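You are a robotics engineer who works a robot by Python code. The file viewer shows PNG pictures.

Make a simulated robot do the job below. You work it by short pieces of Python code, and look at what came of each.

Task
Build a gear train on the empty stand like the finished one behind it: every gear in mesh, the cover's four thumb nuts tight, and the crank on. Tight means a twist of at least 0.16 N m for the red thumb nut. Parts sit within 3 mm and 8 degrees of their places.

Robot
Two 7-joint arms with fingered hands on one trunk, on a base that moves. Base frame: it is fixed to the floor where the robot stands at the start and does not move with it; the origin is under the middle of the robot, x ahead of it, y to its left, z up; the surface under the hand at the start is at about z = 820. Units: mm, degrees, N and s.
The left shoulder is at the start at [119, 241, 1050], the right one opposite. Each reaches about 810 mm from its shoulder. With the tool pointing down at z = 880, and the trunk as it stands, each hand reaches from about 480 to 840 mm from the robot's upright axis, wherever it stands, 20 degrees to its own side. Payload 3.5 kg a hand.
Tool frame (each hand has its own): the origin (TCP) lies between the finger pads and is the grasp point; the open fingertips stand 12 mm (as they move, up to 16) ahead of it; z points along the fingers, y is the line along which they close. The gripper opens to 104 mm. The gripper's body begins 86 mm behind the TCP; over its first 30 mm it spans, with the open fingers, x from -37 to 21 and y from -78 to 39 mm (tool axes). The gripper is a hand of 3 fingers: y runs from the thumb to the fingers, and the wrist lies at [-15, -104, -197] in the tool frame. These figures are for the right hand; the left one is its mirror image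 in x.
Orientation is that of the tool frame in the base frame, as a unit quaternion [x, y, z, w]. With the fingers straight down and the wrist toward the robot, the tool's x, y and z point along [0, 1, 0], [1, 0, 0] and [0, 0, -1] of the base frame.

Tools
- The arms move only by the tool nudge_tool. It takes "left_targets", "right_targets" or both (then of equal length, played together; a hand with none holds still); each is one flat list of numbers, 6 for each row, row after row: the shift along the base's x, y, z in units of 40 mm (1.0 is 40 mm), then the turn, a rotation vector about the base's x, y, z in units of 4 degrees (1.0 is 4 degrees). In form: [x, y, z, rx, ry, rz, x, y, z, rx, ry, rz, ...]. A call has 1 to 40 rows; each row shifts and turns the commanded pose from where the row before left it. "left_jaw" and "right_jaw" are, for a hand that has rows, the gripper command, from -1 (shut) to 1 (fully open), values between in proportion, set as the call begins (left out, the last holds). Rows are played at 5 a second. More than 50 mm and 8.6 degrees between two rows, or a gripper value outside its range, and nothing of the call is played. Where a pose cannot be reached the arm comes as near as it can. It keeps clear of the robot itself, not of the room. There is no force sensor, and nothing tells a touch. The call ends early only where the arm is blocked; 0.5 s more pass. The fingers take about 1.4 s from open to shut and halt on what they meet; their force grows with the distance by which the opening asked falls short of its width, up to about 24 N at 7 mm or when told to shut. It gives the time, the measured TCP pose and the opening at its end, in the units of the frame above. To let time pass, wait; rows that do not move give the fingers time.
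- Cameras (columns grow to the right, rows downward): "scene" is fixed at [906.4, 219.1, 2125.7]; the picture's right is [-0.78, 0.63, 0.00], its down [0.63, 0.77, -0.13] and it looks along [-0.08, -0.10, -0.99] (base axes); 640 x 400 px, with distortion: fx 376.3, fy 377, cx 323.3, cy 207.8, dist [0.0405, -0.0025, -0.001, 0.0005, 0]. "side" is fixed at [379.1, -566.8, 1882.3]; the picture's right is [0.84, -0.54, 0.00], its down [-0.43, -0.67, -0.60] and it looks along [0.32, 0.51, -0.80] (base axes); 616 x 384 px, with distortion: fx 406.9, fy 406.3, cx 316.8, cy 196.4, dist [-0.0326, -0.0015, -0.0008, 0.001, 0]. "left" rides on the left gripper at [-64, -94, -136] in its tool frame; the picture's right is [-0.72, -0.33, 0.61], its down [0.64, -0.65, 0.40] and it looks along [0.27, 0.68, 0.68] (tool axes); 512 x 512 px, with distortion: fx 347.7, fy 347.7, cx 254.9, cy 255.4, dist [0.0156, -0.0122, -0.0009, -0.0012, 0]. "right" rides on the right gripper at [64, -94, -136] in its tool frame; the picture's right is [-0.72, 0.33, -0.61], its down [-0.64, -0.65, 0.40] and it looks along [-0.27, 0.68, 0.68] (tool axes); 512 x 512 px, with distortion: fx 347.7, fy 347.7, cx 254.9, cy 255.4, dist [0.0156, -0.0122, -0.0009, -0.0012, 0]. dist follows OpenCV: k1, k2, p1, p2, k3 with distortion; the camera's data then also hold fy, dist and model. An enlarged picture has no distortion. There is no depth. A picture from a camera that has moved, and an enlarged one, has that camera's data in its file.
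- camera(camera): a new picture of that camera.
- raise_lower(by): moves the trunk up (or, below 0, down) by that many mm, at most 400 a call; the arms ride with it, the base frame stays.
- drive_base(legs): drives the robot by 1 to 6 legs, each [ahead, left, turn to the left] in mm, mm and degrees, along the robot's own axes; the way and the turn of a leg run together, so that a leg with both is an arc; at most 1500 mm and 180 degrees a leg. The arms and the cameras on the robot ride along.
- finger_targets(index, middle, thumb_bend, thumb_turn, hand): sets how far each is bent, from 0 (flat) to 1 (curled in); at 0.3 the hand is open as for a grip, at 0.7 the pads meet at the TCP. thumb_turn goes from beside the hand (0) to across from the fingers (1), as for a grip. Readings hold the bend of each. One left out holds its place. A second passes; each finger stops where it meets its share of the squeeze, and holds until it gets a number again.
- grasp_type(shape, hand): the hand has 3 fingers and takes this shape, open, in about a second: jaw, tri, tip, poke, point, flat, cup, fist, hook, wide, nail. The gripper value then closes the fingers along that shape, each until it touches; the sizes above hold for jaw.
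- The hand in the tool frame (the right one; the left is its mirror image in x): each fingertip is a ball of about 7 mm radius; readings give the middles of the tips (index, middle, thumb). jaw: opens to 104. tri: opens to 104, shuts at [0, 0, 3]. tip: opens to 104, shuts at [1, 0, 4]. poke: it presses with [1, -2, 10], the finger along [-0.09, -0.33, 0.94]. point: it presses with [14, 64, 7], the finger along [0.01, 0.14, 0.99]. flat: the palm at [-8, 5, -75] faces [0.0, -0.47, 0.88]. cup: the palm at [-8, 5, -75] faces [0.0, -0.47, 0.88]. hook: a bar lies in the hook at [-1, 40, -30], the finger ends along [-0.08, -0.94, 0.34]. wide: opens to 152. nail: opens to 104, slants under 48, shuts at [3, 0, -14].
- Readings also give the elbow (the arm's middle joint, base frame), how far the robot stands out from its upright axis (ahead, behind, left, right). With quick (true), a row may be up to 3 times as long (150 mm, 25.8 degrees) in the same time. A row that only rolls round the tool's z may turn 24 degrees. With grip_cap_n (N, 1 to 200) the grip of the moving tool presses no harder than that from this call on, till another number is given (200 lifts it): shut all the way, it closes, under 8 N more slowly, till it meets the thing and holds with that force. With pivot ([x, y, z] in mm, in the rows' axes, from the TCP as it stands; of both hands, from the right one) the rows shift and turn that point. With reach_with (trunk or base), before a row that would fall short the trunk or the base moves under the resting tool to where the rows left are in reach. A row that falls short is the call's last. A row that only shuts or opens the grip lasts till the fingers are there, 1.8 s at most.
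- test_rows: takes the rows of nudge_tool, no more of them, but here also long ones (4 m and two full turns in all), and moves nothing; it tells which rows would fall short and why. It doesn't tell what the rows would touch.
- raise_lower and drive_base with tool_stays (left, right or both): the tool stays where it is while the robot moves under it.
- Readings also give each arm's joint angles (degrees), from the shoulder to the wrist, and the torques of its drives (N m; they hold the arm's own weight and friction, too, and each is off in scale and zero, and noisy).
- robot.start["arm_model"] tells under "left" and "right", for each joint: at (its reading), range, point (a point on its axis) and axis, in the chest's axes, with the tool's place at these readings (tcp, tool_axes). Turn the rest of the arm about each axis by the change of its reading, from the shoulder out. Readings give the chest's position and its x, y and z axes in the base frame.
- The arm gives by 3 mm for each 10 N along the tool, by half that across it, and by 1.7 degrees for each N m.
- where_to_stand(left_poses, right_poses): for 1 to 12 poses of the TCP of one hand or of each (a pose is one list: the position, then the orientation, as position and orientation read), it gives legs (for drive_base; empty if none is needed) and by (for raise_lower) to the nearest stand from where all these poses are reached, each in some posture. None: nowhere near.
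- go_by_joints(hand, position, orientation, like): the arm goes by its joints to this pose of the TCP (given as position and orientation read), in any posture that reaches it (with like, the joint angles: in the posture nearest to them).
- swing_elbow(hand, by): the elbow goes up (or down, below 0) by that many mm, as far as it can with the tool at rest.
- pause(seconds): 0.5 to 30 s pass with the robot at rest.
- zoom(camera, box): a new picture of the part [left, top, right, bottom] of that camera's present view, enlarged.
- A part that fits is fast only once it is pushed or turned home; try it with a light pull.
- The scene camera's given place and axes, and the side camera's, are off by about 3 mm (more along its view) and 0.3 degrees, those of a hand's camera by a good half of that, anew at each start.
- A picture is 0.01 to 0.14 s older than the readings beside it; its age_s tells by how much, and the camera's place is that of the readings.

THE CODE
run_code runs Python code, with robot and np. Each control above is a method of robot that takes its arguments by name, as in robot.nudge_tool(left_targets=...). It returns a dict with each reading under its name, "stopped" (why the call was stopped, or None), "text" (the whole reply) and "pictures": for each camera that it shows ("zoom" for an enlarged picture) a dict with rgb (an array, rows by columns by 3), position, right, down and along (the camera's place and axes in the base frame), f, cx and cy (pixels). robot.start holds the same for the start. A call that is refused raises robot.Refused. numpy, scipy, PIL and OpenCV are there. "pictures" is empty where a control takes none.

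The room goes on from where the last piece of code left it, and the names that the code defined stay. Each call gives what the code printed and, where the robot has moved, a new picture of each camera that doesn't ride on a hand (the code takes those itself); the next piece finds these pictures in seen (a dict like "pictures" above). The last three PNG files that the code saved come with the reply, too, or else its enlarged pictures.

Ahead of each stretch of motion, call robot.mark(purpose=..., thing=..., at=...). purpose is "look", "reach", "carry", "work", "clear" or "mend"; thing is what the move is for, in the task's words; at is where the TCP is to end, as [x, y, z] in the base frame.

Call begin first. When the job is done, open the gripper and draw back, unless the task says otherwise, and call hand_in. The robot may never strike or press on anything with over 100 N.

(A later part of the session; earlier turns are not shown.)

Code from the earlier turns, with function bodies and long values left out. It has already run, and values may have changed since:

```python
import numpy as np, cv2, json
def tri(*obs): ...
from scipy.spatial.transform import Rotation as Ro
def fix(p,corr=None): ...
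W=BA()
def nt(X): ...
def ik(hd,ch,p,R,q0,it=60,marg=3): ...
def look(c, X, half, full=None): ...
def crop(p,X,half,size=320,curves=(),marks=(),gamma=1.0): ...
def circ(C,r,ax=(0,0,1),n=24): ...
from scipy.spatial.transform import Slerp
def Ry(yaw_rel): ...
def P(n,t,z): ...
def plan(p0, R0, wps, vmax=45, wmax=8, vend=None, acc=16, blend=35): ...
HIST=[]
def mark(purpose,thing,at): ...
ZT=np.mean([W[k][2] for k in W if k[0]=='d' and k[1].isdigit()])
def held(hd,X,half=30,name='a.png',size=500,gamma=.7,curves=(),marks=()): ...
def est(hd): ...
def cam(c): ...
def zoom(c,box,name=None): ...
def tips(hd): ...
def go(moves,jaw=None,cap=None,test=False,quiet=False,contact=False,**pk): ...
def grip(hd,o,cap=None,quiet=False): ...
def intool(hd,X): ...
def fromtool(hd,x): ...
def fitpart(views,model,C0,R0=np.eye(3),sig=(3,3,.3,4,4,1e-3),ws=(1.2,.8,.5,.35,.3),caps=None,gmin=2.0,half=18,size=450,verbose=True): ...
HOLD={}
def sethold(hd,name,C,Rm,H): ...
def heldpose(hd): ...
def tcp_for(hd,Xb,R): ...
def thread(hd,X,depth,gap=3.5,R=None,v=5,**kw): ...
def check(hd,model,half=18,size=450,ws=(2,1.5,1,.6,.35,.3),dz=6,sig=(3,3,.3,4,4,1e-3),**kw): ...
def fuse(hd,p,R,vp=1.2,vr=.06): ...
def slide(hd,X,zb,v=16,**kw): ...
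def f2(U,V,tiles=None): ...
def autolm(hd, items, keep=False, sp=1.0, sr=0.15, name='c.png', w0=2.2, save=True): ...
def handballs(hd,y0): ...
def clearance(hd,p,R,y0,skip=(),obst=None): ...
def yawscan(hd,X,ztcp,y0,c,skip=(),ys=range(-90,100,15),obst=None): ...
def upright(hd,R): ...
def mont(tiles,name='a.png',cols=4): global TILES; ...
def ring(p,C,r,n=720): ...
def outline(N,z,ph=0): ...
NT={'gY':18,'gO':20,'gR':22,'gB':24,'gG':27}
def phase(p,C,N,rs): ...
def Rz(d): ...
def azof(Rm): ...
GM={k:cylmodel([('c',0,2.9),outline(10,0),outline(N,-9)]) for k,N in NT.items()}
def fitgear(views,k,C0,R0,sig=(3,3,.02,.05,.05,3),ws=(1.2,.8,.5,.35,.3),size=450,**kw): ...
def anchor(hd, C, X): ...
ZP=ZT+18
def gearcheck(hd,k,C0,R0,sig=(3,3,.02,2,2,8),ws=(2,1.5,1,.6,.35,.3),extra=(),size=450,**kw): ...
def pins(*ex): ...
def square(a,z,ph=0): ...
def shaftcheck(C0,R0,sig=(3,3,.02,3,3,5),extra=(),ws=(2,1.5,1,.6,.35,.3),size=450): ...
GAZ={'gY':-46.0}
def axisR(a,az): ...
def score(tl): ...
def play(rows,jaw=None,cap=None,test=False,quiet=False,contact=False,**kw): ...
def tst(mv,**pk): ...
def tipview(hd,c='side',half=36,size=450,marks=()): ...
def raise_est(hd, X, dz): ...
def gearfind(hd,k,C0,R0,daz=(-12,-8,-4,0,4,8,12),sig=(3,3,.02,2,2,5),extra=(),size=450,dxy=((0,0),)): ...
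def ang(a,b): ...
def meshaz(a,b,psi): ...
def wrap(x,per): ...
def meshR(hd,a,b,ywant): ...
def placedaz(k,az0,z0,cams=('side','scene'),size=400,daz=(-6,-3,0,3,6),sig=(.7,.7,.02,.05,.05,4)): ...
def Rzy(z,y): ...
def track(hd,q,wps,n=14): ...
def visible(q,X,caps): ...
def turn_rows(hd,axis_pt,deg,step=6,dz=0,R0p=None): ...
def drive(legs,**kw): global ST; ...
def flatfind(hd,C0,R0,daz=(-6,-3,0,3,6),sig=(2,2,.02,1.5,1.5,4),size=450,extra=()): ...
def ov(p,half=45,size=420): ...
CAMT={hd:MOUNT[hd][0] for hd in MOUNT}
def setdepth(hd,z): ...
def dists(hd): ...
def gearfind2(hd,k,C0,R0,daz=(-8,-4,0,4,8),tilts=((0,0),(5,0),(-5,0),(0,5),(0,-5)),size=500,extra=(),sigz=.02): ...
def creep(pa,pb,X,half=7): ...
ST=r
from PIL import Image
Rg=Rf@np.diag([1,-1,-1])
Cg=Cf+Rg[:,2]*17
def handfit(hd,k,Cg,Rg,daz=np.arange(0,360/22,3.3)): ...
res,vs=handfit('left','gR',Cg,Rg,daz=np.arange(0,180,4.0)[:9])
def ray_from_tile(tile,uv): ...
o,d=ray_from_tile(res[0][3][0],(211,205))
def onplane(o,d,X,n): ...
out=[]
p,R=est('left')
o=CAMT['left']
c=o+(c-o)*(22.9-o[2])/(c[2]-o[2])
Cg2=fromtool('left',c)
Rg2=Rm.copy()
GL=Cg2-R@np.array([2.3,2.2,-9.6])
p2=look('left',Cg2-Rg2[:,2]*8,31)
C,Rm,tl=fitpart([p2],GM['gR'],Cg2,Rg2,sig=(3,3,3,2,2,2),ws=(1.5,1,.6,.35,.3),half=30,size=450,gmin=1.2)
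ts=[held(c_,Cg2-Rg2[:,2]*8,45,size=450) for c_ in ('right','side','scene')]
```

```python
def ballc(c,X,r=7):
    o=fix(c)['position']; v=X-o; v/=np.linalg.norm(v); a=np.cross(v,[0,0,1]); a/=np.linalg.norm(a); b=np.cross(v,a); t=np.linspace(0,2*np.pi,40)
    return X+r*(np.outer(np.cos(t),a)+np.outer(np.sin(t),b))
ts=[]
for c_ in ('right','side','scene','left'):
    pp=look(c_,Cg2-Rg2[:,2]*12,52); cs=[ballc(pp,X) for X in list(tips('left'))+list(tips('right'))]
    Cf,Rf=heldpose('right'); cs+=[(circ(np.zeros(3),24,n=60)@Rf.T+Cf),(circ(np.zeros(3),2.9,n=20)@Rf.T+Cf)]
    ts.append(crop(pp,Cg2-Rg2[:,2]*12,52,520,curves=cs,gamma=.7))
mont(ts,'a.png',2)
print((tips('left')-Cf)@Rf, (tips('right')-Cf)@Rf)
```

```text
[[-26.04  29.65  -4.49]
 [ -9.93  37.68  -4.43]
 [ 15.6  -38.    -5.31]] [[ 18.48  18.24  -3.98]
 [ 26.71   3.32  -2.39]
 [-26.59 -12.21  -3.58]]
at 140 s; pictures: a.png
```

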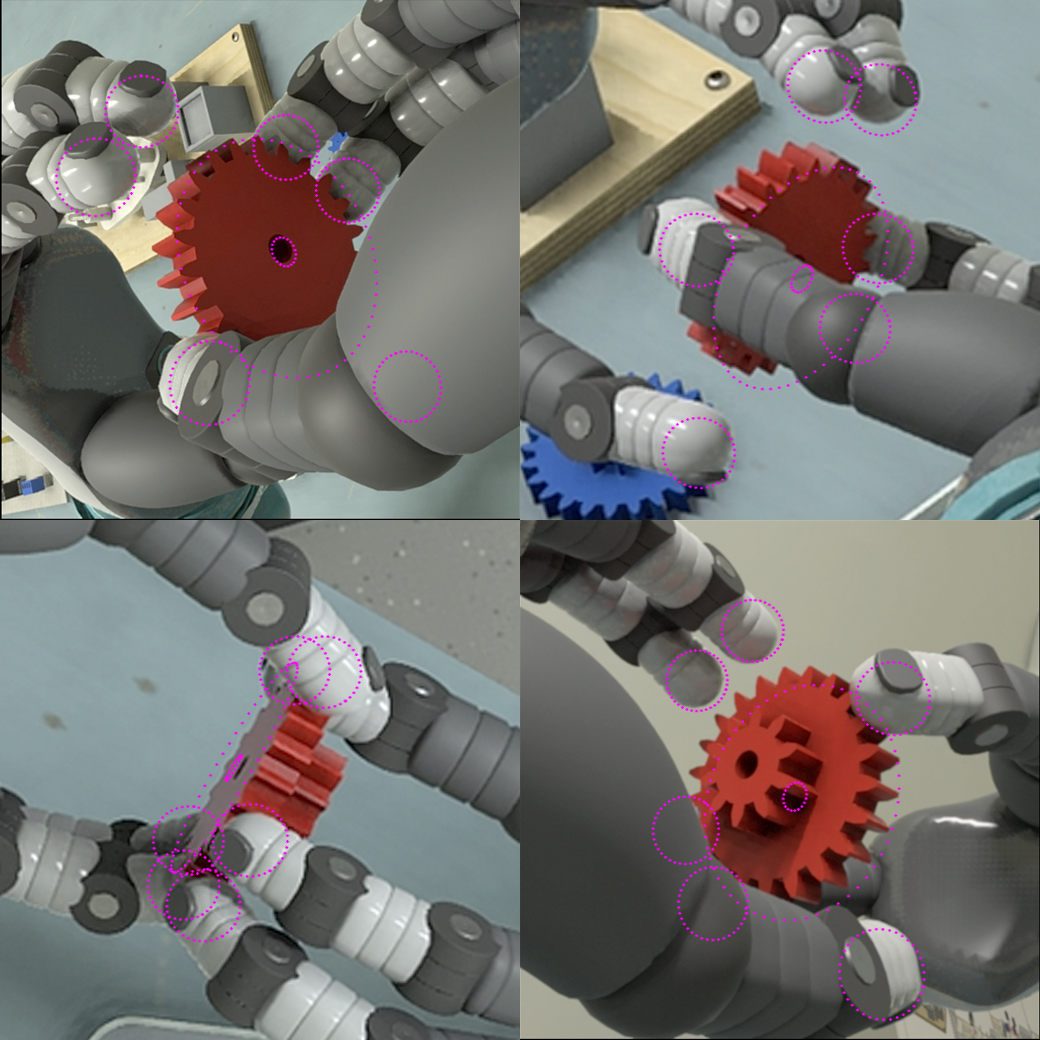

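```python
grip('left',30,12)
p2=look('left',Cg2-Rg2[:,2]*8,31)
C,Rm,tl=fitpart([p2],GM['gR'],C,Rm,sig=(3,3,3,2,2,2),ws=(1.5,1,.6,.35,.3),half=30,size=450,gmin=1.2); print(intool('left',C),est('left')[1].T@Rm[:,2])
ts=[held(c_,Cg2-Rg2[:,2]*12,40,size=450) for c_ in ('right','side','scene')]
mont(tl+ts,'a.png',2)
```

```text
left t=141.5 est [ 584.17  256.56 1089.64] nt [636.86  38.51] yaw 1.2 reading-pred [-0.07  2.64  1.51] [-0.01  0.22 -0.2 ] open 38.0 tips [[-5.8, 27.5, 5.0], [12.1, 27.0, 4.1], [-1.8, -28.3, 3.3]] 
   q [56.0, 40.3, -34.3, 118.2, 135.5, -13.5, -14.7] tau [9.25, 2.24, 4.22, 2.57, 0.2, 0.12, -0.1] elbow [379. 400. 880.] 
fit C [ 585.97  264.25 1089.15] shift [ 0.9  -0.26 -0.26] rot [-2.47 -2.92 -2.78] axis [-0.31  0.95 -0.05] sd [1.42 0.76 0.26 0.59 0.46 0.56] inliers [(69, 276, 0.091)]
[ 3.51  2.84 -6.5 ] [ 0.08  0.01 -1.  ]
at 141 s; pictures: scene, side, a.png
```

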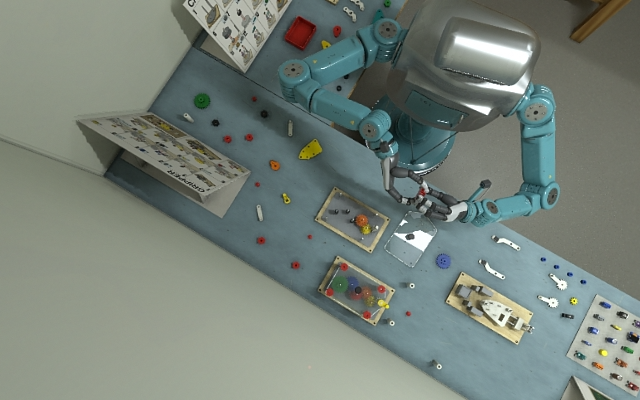

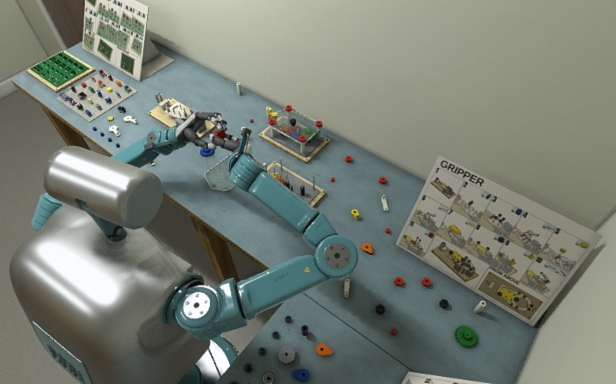

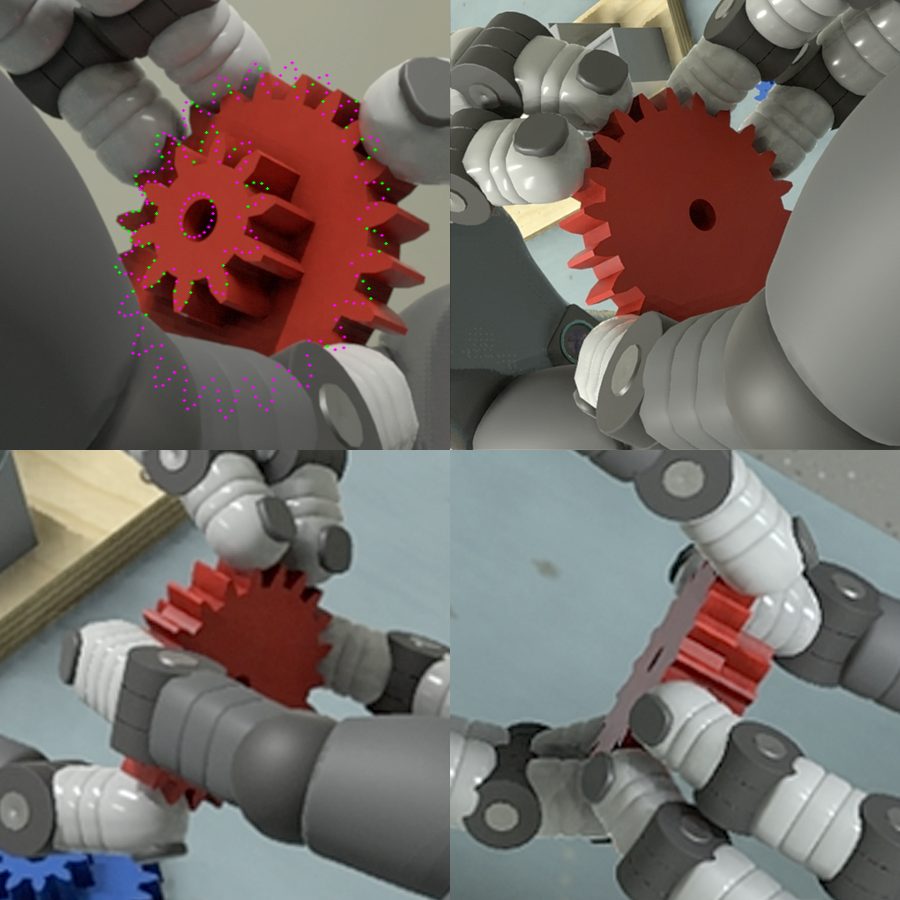

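```python
grip('right',58,12,quiet=True)
p,R=est('right'); mark('clear','red gear',p-R[:,2]*45)
go({'right':[(p-R[:,2]*45,R,22)]})
def refit(hd,k,C0,R0,daz=(-8,-4,0,4,8),dxy=((0,0),(1.2,0),(-1.2,0),(0,1.2),(0,-1.2)),sig=(2,2,2,4,4,5),size=450,extra=()):
    p2=look(hd,C0-R0[:,2]*8,NT[k]+9); res=[]; Rt=est(hd)[1]
    for a in daz:
        for dd in dxy:
            C,Rm,tl=fitpart([p2]+list(extra),GM[k],C0+Rt@np.array([*dd,0]),R0@Rz(a),sig=sig,ws=(1.2,.8,.5,.3),half=NT[k]+8,size=size,gmin=1.2,verbose=False); res.append((score(tl),C,Rm))
    res.sort(key=lambda a:-a[0]); print([r[0] for r in res[:5]])
    C,Rm,tl=fitpart([p2]+list(extra),GM[k],res[0][1],res[0][2],sig=sig,ws=(.6,.35,.3),half=NT[k]+8,size=size,gmin=1.2); print('in tool',intool(hd,C),'axis',Rt.T@Rm[:,2]); return C,Rm,tl
C,Rm,tl=refit('left','gR',fromtool('left',[2.3,1.5,-8.5]),Rg2)
ts=[held(c_,Cg2-Rg2[:,2]*12,40,size=450) for c_ in ('right',)]
mont(tl+ts,'a.png',2); print(ST['left_fingertips'])
```

```text
right t=144.2 est [ 604.88  208.03 1090.1 ] nt [639.5  -14.19] yaw 0.1 reading-pred [-0.65  1.52 -0.7 ] [0.2  0.13 0.04] open 56.6 tips [[5.4, 36.2, 3.3], [-11.7, 35.9, 4.5], [-0.3, -37.1, 3.0]] 
   q [109.9, 50.8, -71.3, 127.5, 76.7, -46.1, 159.5] tau [7.89, -1.05, 7.13, -1.52, -0.15, 0.83, -0.07] elbow [ 501. -473. 1073.] 
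[522, 510, 505, 493, 406]
fit C [ 585.24  264.14 1088.08] shift [ 0.19 -0.1   0.02] rot [ 0.02 -0.02 -0.07] axis [-0.34  0.94 -0.01] sd [0.95 0.51 0.15 0.39 0.39 0.45] inliers [(137, 276, 0.065)]
in tool [ 3.76  1.57 -6.67] axis [ 0.03  0.01 -1.  ]
[[-6.6, 25.0, 3.7], [10.9, 25.7, 4.4], [0.3, -27.6, 2.5]]
at 144 s; pictures: scene, side, a.png
```

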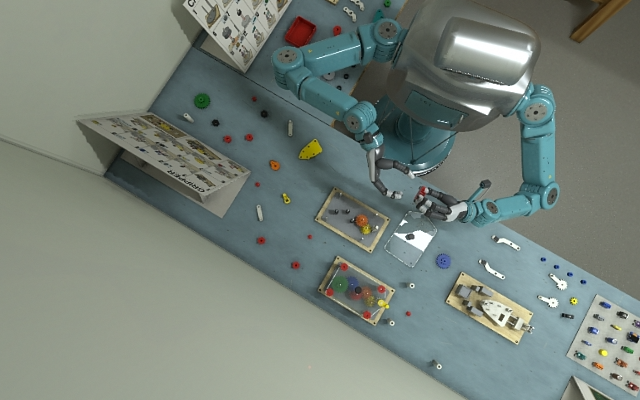

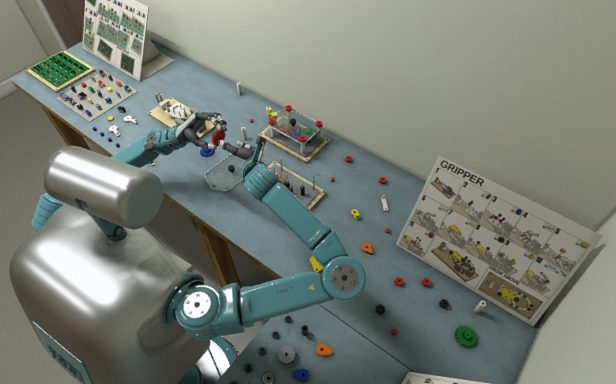

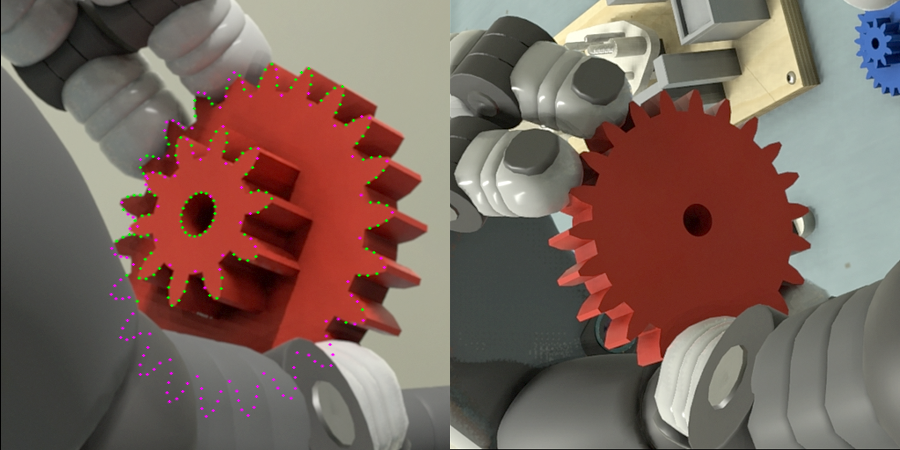

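```python
sethold('left','gR',C,Rm,17); setdepth('left',-8.6); print(HOLD['left']['c'])
RL=meshR('left','gO','gR',8)
A=tcp_for('left',W['red']+[0,0,9],RL)
pl,Rl=est('left'); pr,Rr=est('right')
Rgg=Ry(-40); Hg=np.array([*W['gG'][:2],ZT+62])
mvL=[(P(720,-30,1030),Slerp([0,1],Ro.from_matrix([Rl,RL]))(.7).as_matrix(),30),(A+[0,0,35],RL,25),(A,RL,10)]
mvR=[(P(640,-200,1070),Slerp([0,1],Ro.from_matrix([Rr,Rgg]))(.25).as_matrix(),45),(P(650,-560,990),Slerp([0,1],Ro.from_matrix([Rr,Rgg]))(.8).as_matrix(),45),(Hg+[0,0,40],Rgg,40),(Hg,Rgg,20)]
print(tst({'right':mvR,'left':mvL}))
rows={hd:plan(*est(hd),w) for hd,w in {'right':mvR,'left':mvL}.items()}
for i in range(0,max(len(v) for v in rows.values()),2):
    a=rows['right'][min(i,len(rows['right'])-1)][0]; b=rows['left'][min(i,len(rows['left'])-1)][0]; print(i,nt(a).round(),nt(b).round(),round(np.linalg.norm(a-b)))
```

```text
in tool: top [ 3.76  1.57 -6.67] bottom [ 3.21  1.35 10.32]
[ 2.75  0.14 -8.6 ]
yaw for mesh 3.4366432383022723
ok
0 [ 640.  -22. 1089.] [ 638.   37. 1088.] 59
2 [ 640.  -85. 1082.] [ 650.   28. 1081.] 114
4 [ 640. -174. 1073.] [ 662.   18. 1072.] 193
6 [ 642. -262. 1056.] [ 674.    8. 1063.] 272
8 [ 644. -350. 1037.] [ 687.   -3. 1054.] 350
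10 [ 647. -438. 1017.] [ 699.  -13. 1045.] 429
12 [ 649. -525.  998.] [ 712.  -23. 1036.] 507
14 [ 654. -605.  975.] [ 725.  -36. 1022.] 575
16 [ 661. -680.  950.] [739. -52. 999.] 635
18 [ 667. -751.  924.] [754. -68. 975.] 690
20 [ 668. -765.  889.] [767. -84. 950.] 690
22 [ 668. -765.  881.] [770. -87. 930.] 687
24 [ 668. -765.  881.] [770. -87. 913.] 686
at 144 s; pictures: scene, side
```

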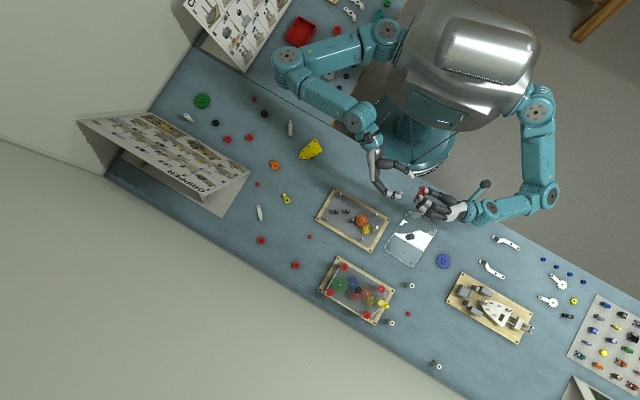

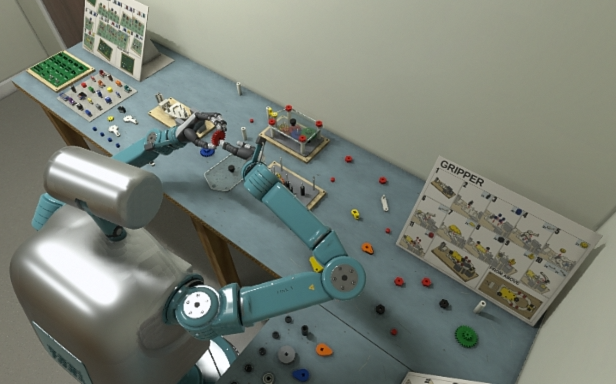

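```python
ps=fix(cam('scene')); 
pz=zoom('scene',[150,0,350,125]); Image.fromarray(pz['rgb']).resize((1280,800)).save('a.png')
pz2=zoom('side',[300,190,616,384]); Image.fromarray(pz2['rgb']).resize((1264,776)).save('b.png')
```

```text
at 144 s; pictures: a.png, b.png
```

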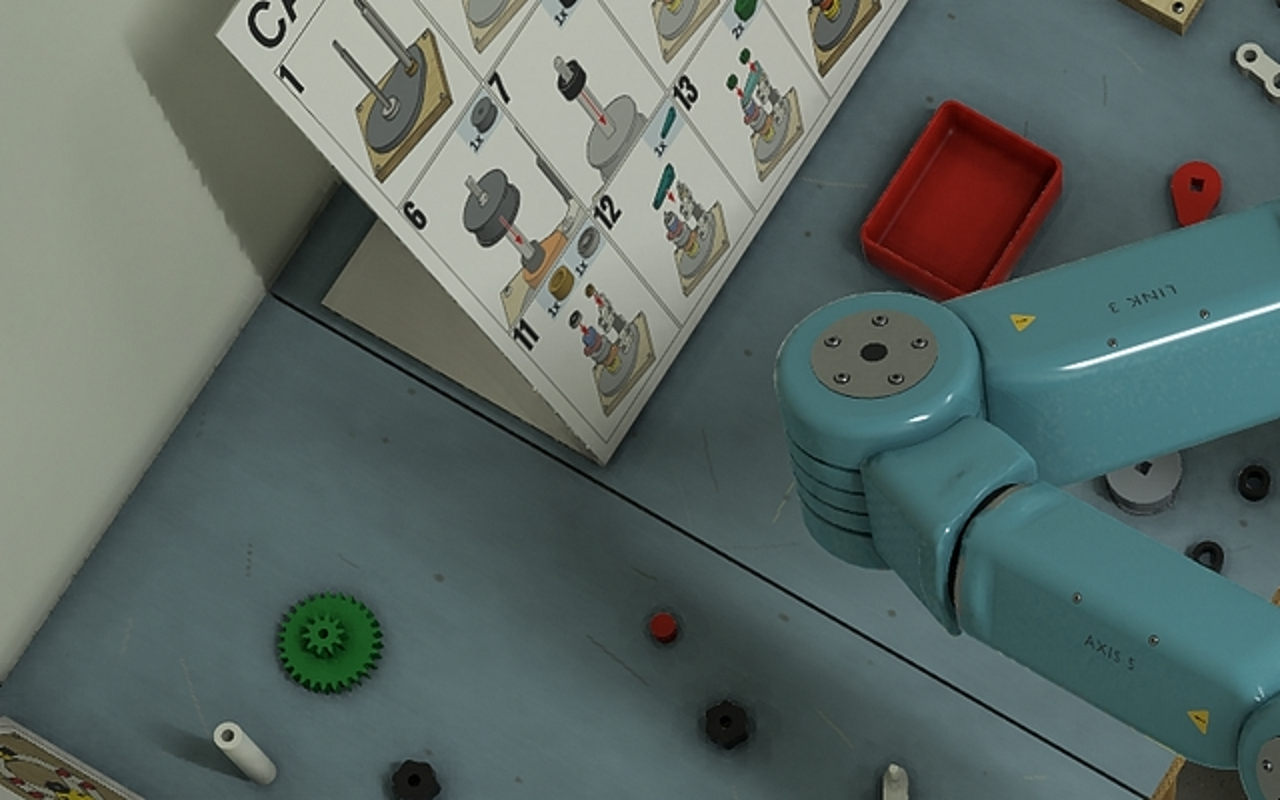

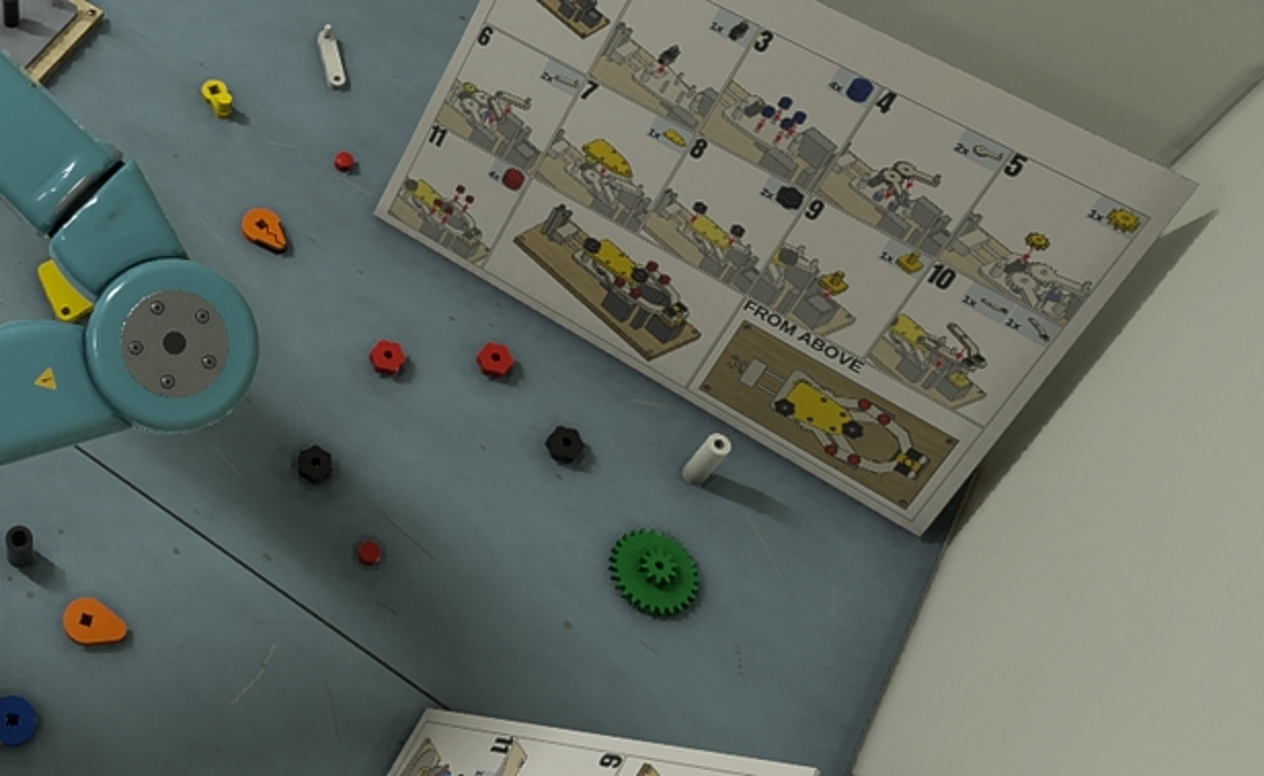

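```python
def zp(p,u,v,sz): 
    H,Wd=p['rgb'].shape[:2]; return (fix(p),(u+.5)*Wd/sz[0]-.5,(v+.5)*H/sz[1]-.5)
a=tri(zp(pz,604,465,(1280,800)),zp(pz2,428,709,(1264,776))); b=tri(zp(pz,216,36,(1280,800)),zp(pz2,818,769,(1264,776)))
print(nt(a[0]),a[1],nt(b[0]),b[1])
ch=(np.array(ST['chest position']),np.array(ST['chest axes']).reshape(3,3).T)
print(ST['chest position'],ST['chest axes'])
q0=ST['right_joint angles']
for ya in (-70,-40,-10,20):
    q,e,Pj=ik('right',ch,np.array([*W['gG'][:2],ZT+20]),Ry(ya),[99.7,105.3,-88.1,139.9,65.8,-55,38]); print(ya,q.round(),round(e,1),[nt(x).round() for x in Pj[[0,3,5]]])
```

```text
[ 502.06 -688.31  824.2 ] [0.1, 0.1] [ 502.08 -838.19 1084.3 ] [0.24, 0.24]
[229.8, 41.9, 1055.8] [[0.8649, 0.4174, -0.2786], [-0.4346, 0.9006, 0.0], [0.2509, 0.1211, 0.9604]]
-70 [101.  84. -87.  63.  59. -68.  61.] 0.1 [array([ 266., -211., 1050.]), array([ 358., -568., 1047.]), array([ 618., -671., 1037.])]
-40 [100.  89. -87.  61.  78. -52.  22.] 0.3 [array([ 266., -211., 1050.]), array([ 333., -575., 1048.]), array([ 578., -709., 1037.])]
-10 [102.  84. -89.  41. 112. -56. -34.] 0.1 [array([ 266., -211., 1050.]), array([ 361., -568., 1047.]), array([ 563., -761., 1037.])]
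20 [ 109.   69. -131.   11.  161.  -73.  -85.] 27.3 [array([ 266., -211., 1050.]), array([ 394., -555., 1057.]), array([ 560., -779., 1031.])]
at 144 s; pictures: none, as the robot has not moved
```

```python
mark('carry','red gear',A)
go({'right':mvR,'left':mvL})
d=autolm('left',pins('red','P3','s3'),sr=.1)
C,Rm,tl=gearcheck('left','gR',*heldpose('left'),sig=(2,2,.02,2,2,4),ws=(1.2,.8,.5,.3))
mont(tl+[held('left',W['red'],45,size=450)],'a.png',2)
```

```text
right t=150.4 est [ 891.93 -486.06  881.76] nt [ 668.56 -764.73] yaw -40.0 reading-pred [0.38 0.3  2.67] [-0.16  0.03  0.12] open 56.6 tips [[5.4, 36.2, 3.3], [-11.7, 35.9, 4.5], [-0.3, -37.1, 3.0]] 
   q [92.8, 88.9, -69.6, 60.7, 74.5, -60.9, 19.5] tau [4.09, 3.99, 6.53, 1.19, -0.01, 0.71, 0.06] elbow [ 337. -574. 1053.] 
left t=150.4 est [752.64 184.65 913.05] nt [770.03 -87.27] yaw 3.4 reading-pred [ 1.37 -0.33 -0.01] [-0.17 -0.02 -0.02] open 39.3 tips [[-6.6, 25.0, 3.7], [10.9, 25.7, 4.4], [0.3, -27.6, 2.5]] 
   q [111.6, -8.3, -85.6, 62.9, 57.4, -83.5, 69.2] tau [13.27, 0.03, 4.74, -0.07, -0.82, 0.37, -0.04] elbow [ 526.  156. 1080.] 
pnp left shift [ 0.66 -0.98 -1.06  0.01 -0.1  -0.13] sd [0.12 0.07 0.22 0.05 0.06 0.04] res mm 0.27 -> p [753.3  183.67 912.  ] yaw 3.29 tilt 1.93
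fit C [752.54 185.38 920.68] shift [ 0.21 -0.58 -0.  ] rot [1.07 0.75 0.22] axis [ 0.01 -0.02  1.  ] sd [0.09 0.09 0.02 0.49 0.48 0.28] inliers [(135, 276, 0.098)]
   az -130.0 in tool [ 2.14  0.11 -8.62]
at 150 s; pictures: scene, side, c.png, a.png
```

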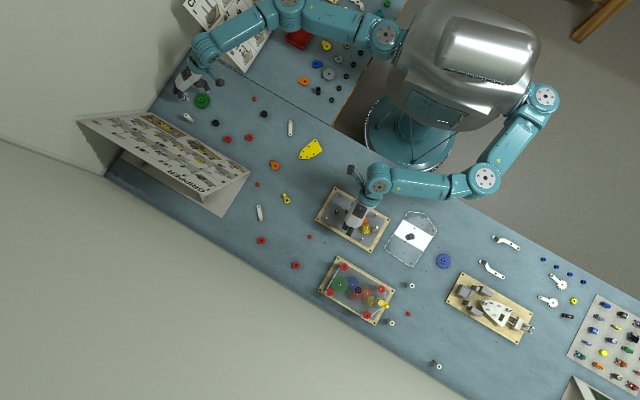

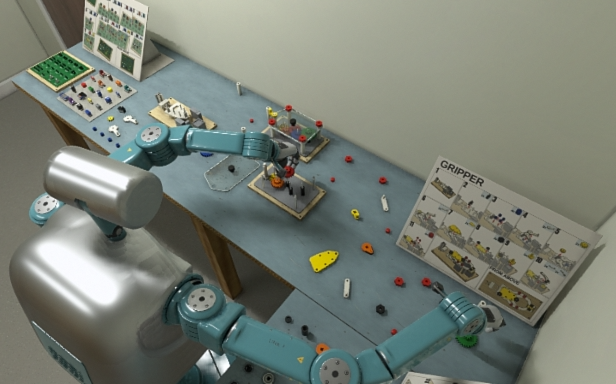

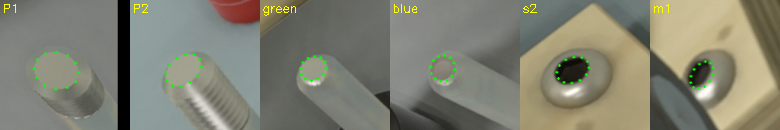

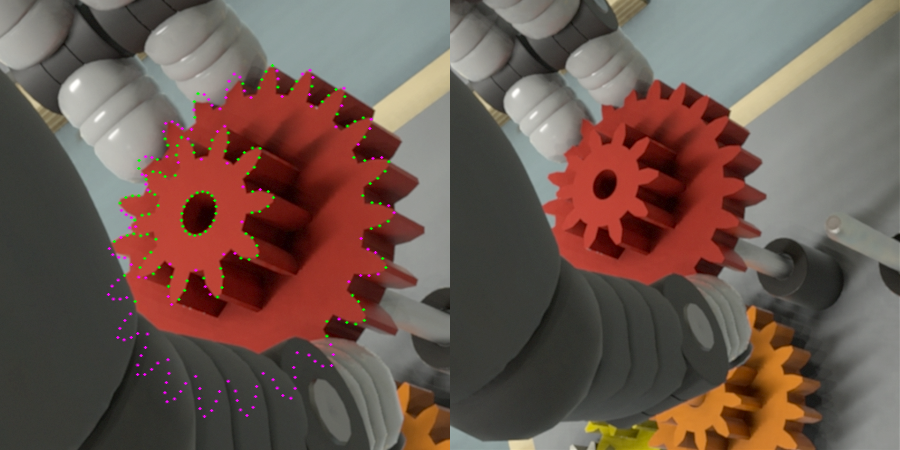

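```python
vs=[look(c,C-[0,0,8],31) for c in ('left','side','scene')]
C2,Rm2,tl=fitpart(vs,GM['gR'],C,Rm,sig=(2,2,2,2,2,3),ws=(1,.6,.35,.3),half=30,size=450,gmin=1.2); print(intool('left',C2))
C4,Rm4,tl4=fitpart(vs[1:],GM['gR'],C,Rm,sig=(2,2,2,.5,.5,1),ws=(1,.6,.35,.3),half=30,size=450,gmin=1.2); print(intool('left',C4))
C5,Rm5,tl5=fitpart(vs[:1],GM['gR'],C,Rm,sig=(3,3,3,2,2,3),ws=(.6,.35,.3),half=30,size=450,gmin=1.2); print(intool('left',C5))
mont(tl+tl4,'a.png',3)
```

```text
fit C [752.55 185.44 920.65] shift [ 0.01  0.06 -0.03] rot [-0.48 -0.81 -0.15] axis [-0.   -0.01  1.  ] sd [0.15 0.23 0.3  0.47 0.49 0.27] inliers [(128, 276, 0.103), (71, 276, 0.118), (12, 276, 0.126)]
[ 2.19  0.14 -8.59]
fit C [752.46 185.39 921.01] shift [-0.08  0.01  0.34] rot [-1.02 -0.67 -0.06] axis [-0.  0.  1.] sd [0.15 0.24 0.33 0.66 0.73 0.29] inliers [(84, 276, 0.098), (7, 276, 0.084)]
[ 2.19  0.05 -8.95]
fit C [753.47 186.89 918.73] shift [ 0.93  1.52 -1.95] rot [ 0.51 -0.17  0.02] axis [ 0.01 -0.03  1.  ] sd [0.42 0.67 0.86 0.47 0.39 0.25] inliers [(151, 276, 0.062)]
[ 3.09  1.54 -6.62]
at 150 s; pictures: a.png
```

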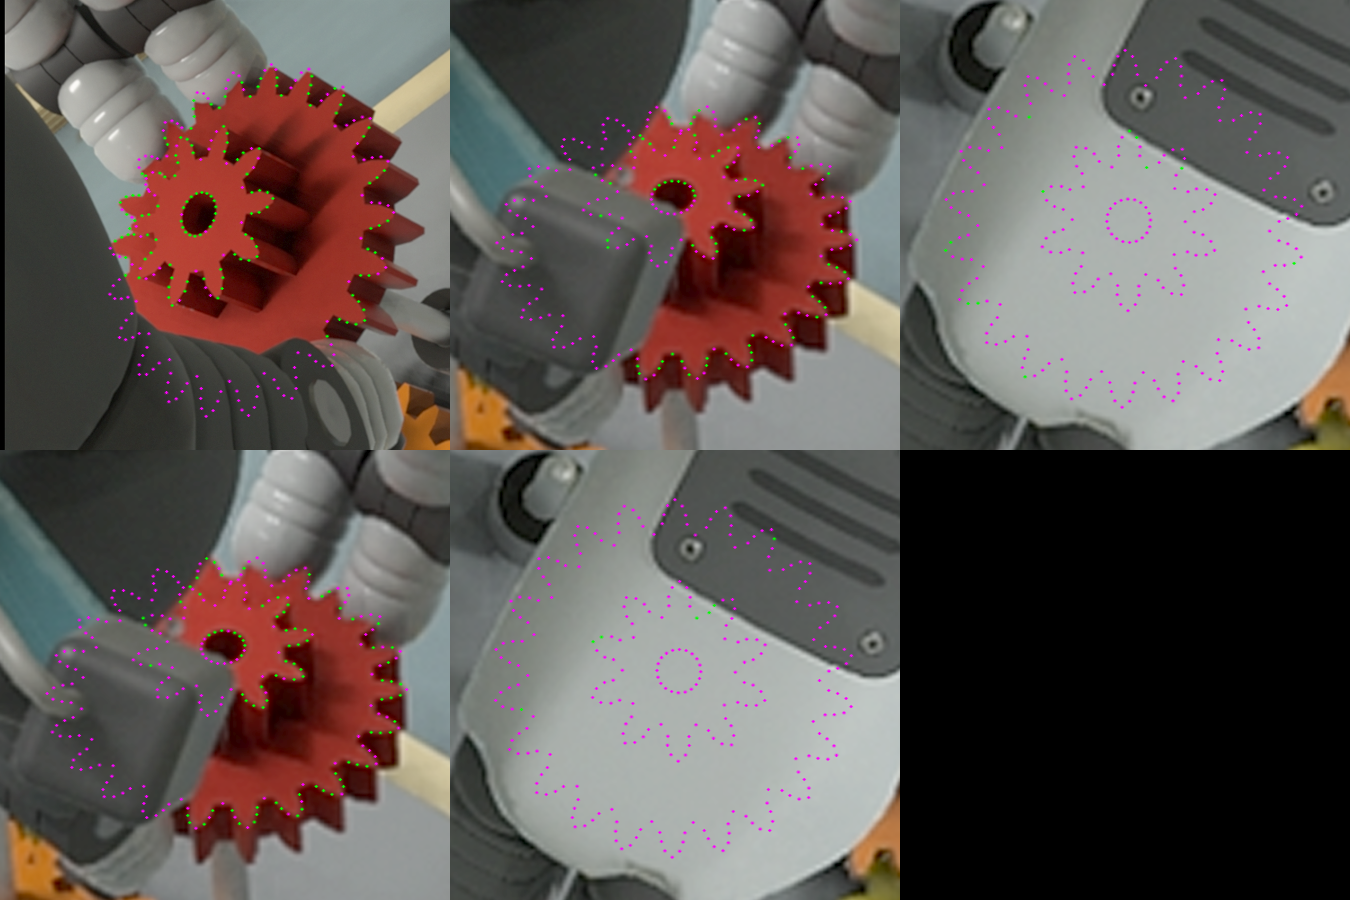

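```python
print(type(HIST),len(HIST)); h=HIST[-1]; print(type(h), list(h.keys()) if isinstance(h,dict) else h)
last=None
for h in HIST:
    r=h if isinstance(h,dict) else [x for x in h if isinstance(x,dict) and 'left_fingertips' in x][0] if any(isinstance(x,dict) and 'left_fingertips' in x for x in h) else None
    if r is None or 'left_fingertips' not in r: continue
    if r['left_fingertips']!=last and r['time']>95: print(r['time'],r['left_grip_width'],r['left_fingertips'],nt(np.array(r['left_position'])).round(),r['left_position'][2])
    last=r['left_fingertips']
```

```text
<class 'list'> 75
<class 'dict'> ['stopped', 'text', 'time', 'left_position', 'left_orientation', 'left_grip_width', 'left_shape', 'left_bend', 'left_fingertips', 'left_joint angles', 'left_joint torques', 'left_elbow', 'right_position', 'right_orientation', 'right_grip_width', 'right_shape', 'right_bend', 'right_fingertips', 'right_joint angles', 'right_joint torques', 'right_elbow', "left joints allow a turn about the tool's z of", "right joints allow a turn about the tool's z of", 'trunk travel left (down, up)', 'robot x, y, heading', 'stands out', 'chest position', 'chest axes']
99.3 60.1 [[-5.9, 37.2, 3.8], [10.4, 37.4, 4.3], [0.3, -38.6, 2.3]] [ 637.   74. 1091.] 1091.0
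102.7 38.0 [[-6.5, 25.6, 4.3], [10.5, 25.0, 3.8], [0.2, -25.9, 1.8]] [ 635.   37. 1091.] 1090.7
104.1 36.7 [[-5.3, 24.8, 3.2], [11.3, 24.6, 4.4], [0.2, -25.9, 1.8]] [ 635.   37. 1090.] 1090.2
110.3 34.8 [[-5.3, 24.8, 3.2], [11.3, 24.6, 4.4], [0.3, -25.9, 3.2]] [753. -58. 920.] 920.0
113.8 34.6 [[-5.3, 24.8, 3.2], [11.3, 24.6, 4.4], [1.9, -26.6, 4.1]] [751. -58. 858.] 858.1
115.3 43.8 [[-6.2, 30.1, 4.9], [10.5, 28.7, 3.9], [0.2, -31.7, 3.6]] [751. -58. 858.] 858.2
138.7 63.7 [[-6.1, 38.8, 3.7], [11.9, 38.6, 3.8], [0.1, -40.4, 3.3]] [ 636.   70. 1090.] 1090.1
141.5 38.0 [[-5.8, 27.5, 5.0], [12.1, 27.0, 4.1], [-1.8, -28.3, 3.3]] [ 638.   41. 1091.] 1091.0
142.8 38.9 [[-6.6, 25.0, 3.7], [10.9, 25.7, 4.4], [1.2, -27.6, 3.0]] [ 638.   41. 1091.] 1090.7
144.2 39.0 [[-6.6, 25.0, 3.7], [10.9, 25.7, 4.4], [0.3, -27.6, 2.5]] [ 638.   41. 1091.] 1090.8
at 150 s; pictures: none, as the robot has not moved
```

```python
Rmm=Ro.from_matrix([Rm2,Rm5,Rm]).mean().as_matrix()
sethold('left','gR',C2,Rmm,17); setdepth('left',-7.9); print(HOLD['left']['c'])
RL=meshR('left','gO','gR',5)
mark('carry','red gear',tcp_for('left',[*W['red'][:2],ZP+20],RL))
thread('left',W['red'],5,gap=4,R=RL)
C,Rm,tl=gearcheck('left','gR',*heldpose('left'),sig=(2,2,.02,2,2,4),ws=(1.2,.8,.5,.3)); print(HOLD['left']['c'])
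mont(tl+[held('left',W['red']-[0,0,5],45,size=450)],'a.png',2)
```

```text
in tool: top [ 2.19  0.14 -8.59] bottom [ 1.99 -0.07  8.41]
[ 2.55  0.64 -7.9 ]
yaw for mesh 3.268450862721229
left t=151.9 est [751.81 184.95 900.02] nt [769.36 -86.71] yaw 3.3 reading-pred [-0.34  1.46 -0.06] [-0.07 -0.04 -0.01] open 39.9 tips [[-6.6, 25.0, 3.7], [10.9, 25.7, 4.4], [0.3, -27.6, 2.5]] 
   q [110.0, -6.9, -85.9, 65.2, 56.3, -82.6, 70.7] tau [13.41, 0.63, 4.71, 0.12, -0.92, 0.32, -0.04] elbow [ 531.  166. 1073.] 
fit C [751.46 187.39 907.96] shift [ 0.12 -0.02 -0.  ] rot [-0.06  0.12  0.07] axis [0. 0. 1.] sd [0.08 0.08 0.02 0.46 0.39 0.25] inliers [(142, 276, 0.082)]
   az -130.0 in tool [ 2.48  0.75 -7.9 ]
[ 2.55  0.64 -7.9 ]
at 152 s; pictures: scene, side, a.png
```

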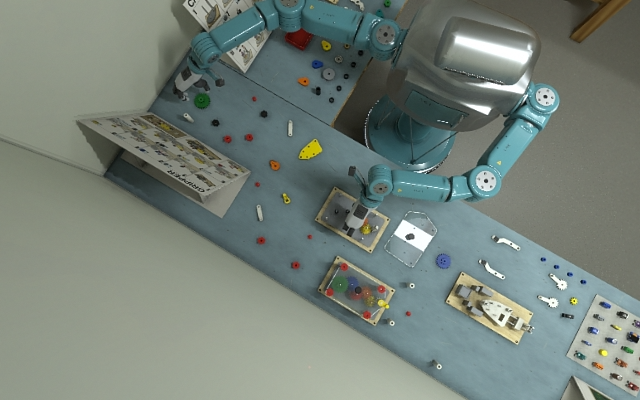

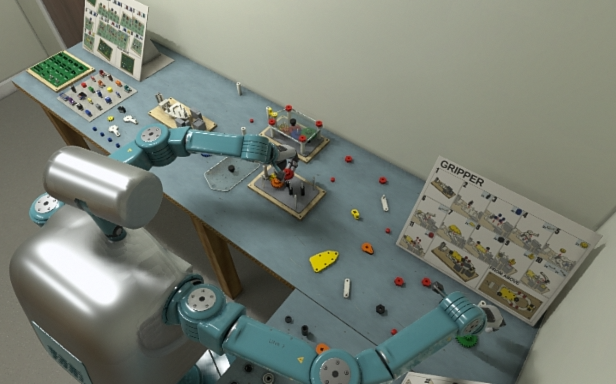

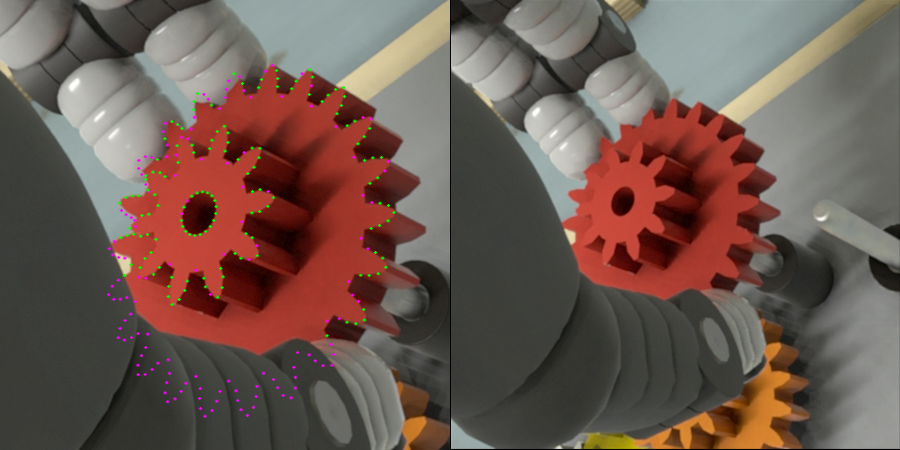

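```python
p,R=est('left'); go({'left':[(tcp_for('left',[*W['red'][:2],ZP+28.5],R),R,14)]})
C,Rm,tl=gearcheck('left','gR',*heldpose('left'),sig=(2,2,.02,2,2,4),ws=(1.2,.8,.5,.3)); print(HOLD['left']['c'])
a,tl2=placedaz('gO',GAZ['gO'],ZP+26,cams=('side','scene'),size=450)
print('mesh error',wrap(meshaz('gO','gR',GAZ['gO'])-azof(Rm),360/22))
mont(tl+[held('left',np.array([*((W['red']+W['orange'])/2)[:2],ZP+26]),45,size=450)]+tl2,'a.png',2)
```

```text
left t=152.9 est [751.74 184.96 874.93] nt [769.29 -86.67] yaw 3.3 reading-pred [-1.74  1.66  1.61] [ 0.09 -0.    0.15] open 39.8 tips [[-6.6, 25.0, 3.7], [10.9, 25.7, 4.4], [-0.9, -27.7, 3.0]] 
   q [107.4, -6.5, -87.1, 66.1, 54.2, -81.3, 72.1] tau [12.91, 0.01, 4.42, 0.18, -0.62, 0.0, -0.13] elbow [ 526.  167. 1058.] 
fit C [751.98 187.23 882.87] shift [ 0.72 -0.2  -0.  ] rot [-0.16  0.2  -0.26] axis [0. 0. 1.] sd [0.09 0.09 0.02 0.48 0.44 0.28] inliers [(122, 276, 0.087)]
   az -130.3 in tool [ 2.08  1.22 -7.9 ]
[ 2.55  0.64 -7.9 ]
gO az -176.6 [ 0.28 -0.16  0.  ] [(211, 178.0), (364, -176.6), (304, -175.9), (325, -176.0), (150, -168.0)]
mesh error 0.2500492273194279
at 153 s; pictures: scene, side, a.png
```

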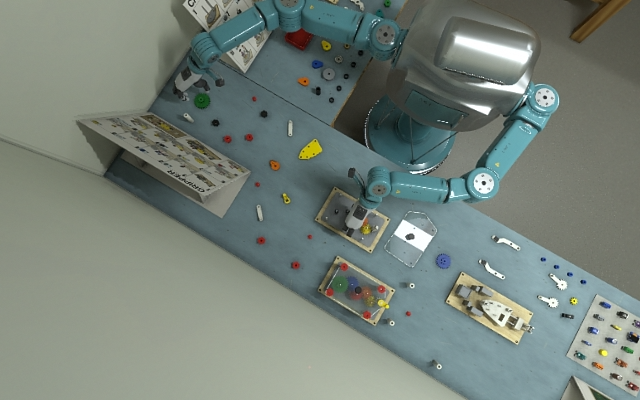

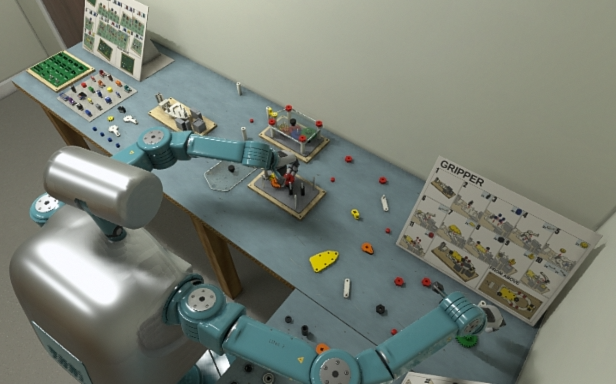

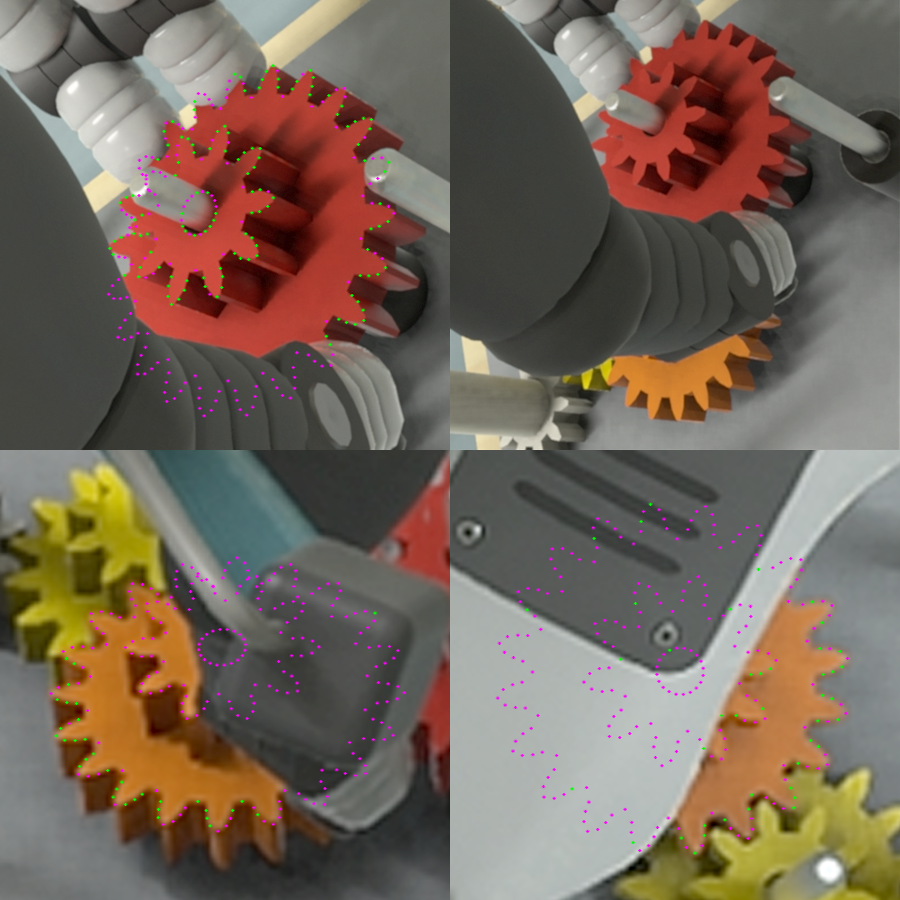

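```python
p,R=est('left'); tgt=tcp_for('left',[*W['red'][:2],ZP+19.5],R)+R@np.array([-.4,.5,0])
go({'left':[(tgt,R,4)]})
C,Rm,tl=gearcheck('left','gR',*heldpose('left'),sig=(2,2,.02,2,2,4),ws=(1.2,.8,.5,.3)); print(HOLD['left']['c'])
mont(tl+[held('side',np.array([*((W['red']+W['orange'])/2)[:2],ZP+26]),45,size=450)],'a.png',2)
```

```text
left t=154.0 est [752.34 184.77 865.98] nt [769.79 -87.05] yaw 3.3 reading-pred [-1.96  1.23  2.41] [0.05 0.16 0.14] open 39.9 tips [[-6.6, 25.0, 3.7], [10.9, 25.7, 4.4], [-0.2, -27.6, 3.0]] 
   q [106.5, -6.8, -87.6, 65.9, 53.4, -80.7, 72.5] tau [13.08, -0.07, 4.65, 0.76, -0.72, 0.31, 0.07] elbow [ 528.  167. 1056.] 
fit C [752.25 187.46 873.91] shift [ 0.39  0.22 -0.  ] rot [-0.34  0.15 -0.23] axis [0.   0.01 1.  ] sd [0.08 0.08 0.02 0.54 0.47 0.31] inliers [(123, 276, 0.08)]
   az -130.3 in tool [ 2.59  1.09 -7.89]
[ 2.55  0.64 -7.9 ]
at 154 s; pictures: scene, side, a.png
```

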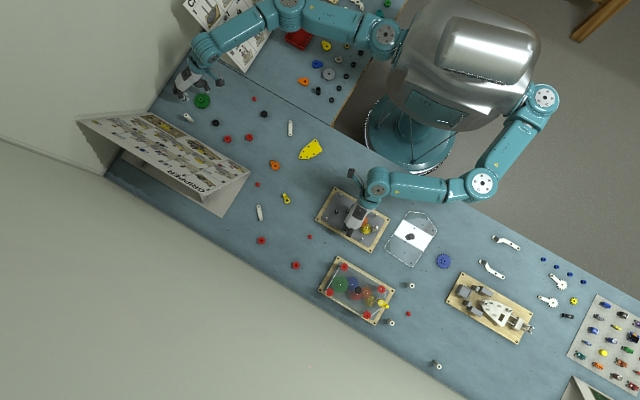

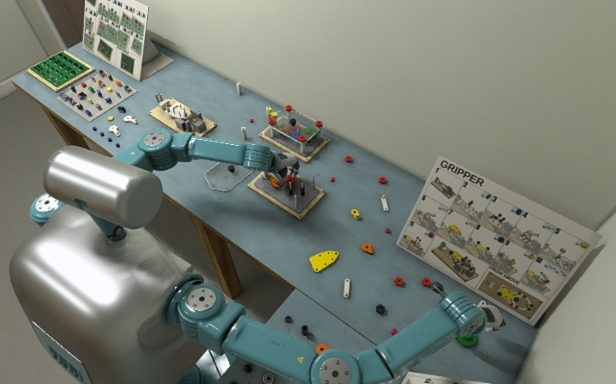

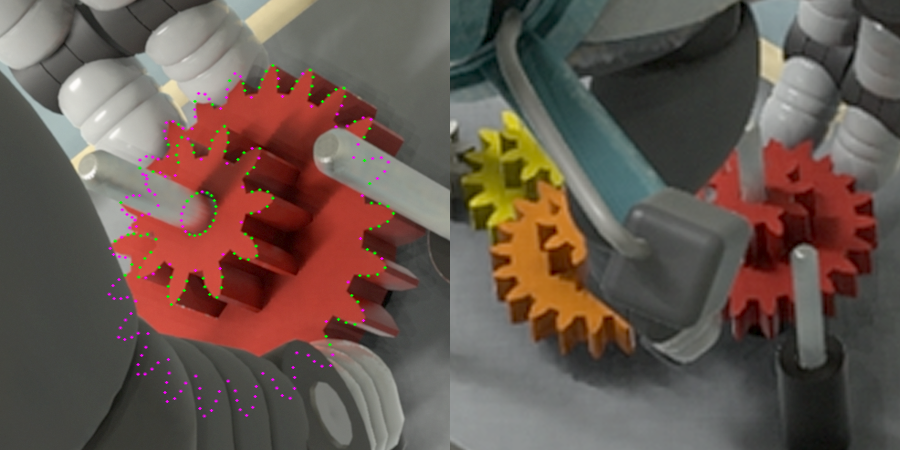

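```python
p,R=est('left'); mark('clear','red gear',p+[0,0,65])
grip('left',48,quiet=True)
Hb=np.array([*W['gB'][:2],ZT+45]); mark('reach','blue gear',Hb)
go({'left':[(p+[0,0,25],R,14),(p+[0,0,75],R,30),(P(740,120,945),Ry(0),45),(Hb+[0,0,35],Ry(0),35),(Hb,Ry(0),18)]},blend=20)
a,tl=placedaz('gR',-130.3,ZP+35,size=450); GAZ['gR']=a
a2,tl2=placedaz('gO',GAZ['gO'],ZP+26,size=450); GAZ['gO']=a2
print('mesh error',wrap(meshaz('gO','gR',GAZ['gO'])-GAZ['gR'],360/22))
mont(tl+tl2,'a.png',2)
```

```text
left t=158.9 est [594.91 488.34 864.63] nt [727.16 252.25] yaw 0.1 reading-pred [0.26 2.71 2.07] [0.   0.   0.21] open 47.4 tips [[-5.7, 30.7, 3.5], [10.5, 31.0, 3.7], [0.1, -31.7, 2.6]] 
   q [101.8, 53.0, -82.5, 103.5, 61.4, -69.0, 49.0] tau [11.19, -0.25, 5.78, 0.27, -0.48, 0.6, -0.07] elbow [ 410.  442. 1042.] 
gR az -130.7 [ 0.11 -0.39 -0.  ] [(305, -137.3), (898, -130.7), (923, -130.7), (899, -130.7), (379, -122.9)]
gO az -176.1 [ 0.37  0.08 -0.  ] [(370, 176.4), (860, -176.2), (820, -176.1), (895, -176.1), (366, -168.1)]
mesh error 0.6383672925525072
at 159 s; pictures: scene, side, a.png
```

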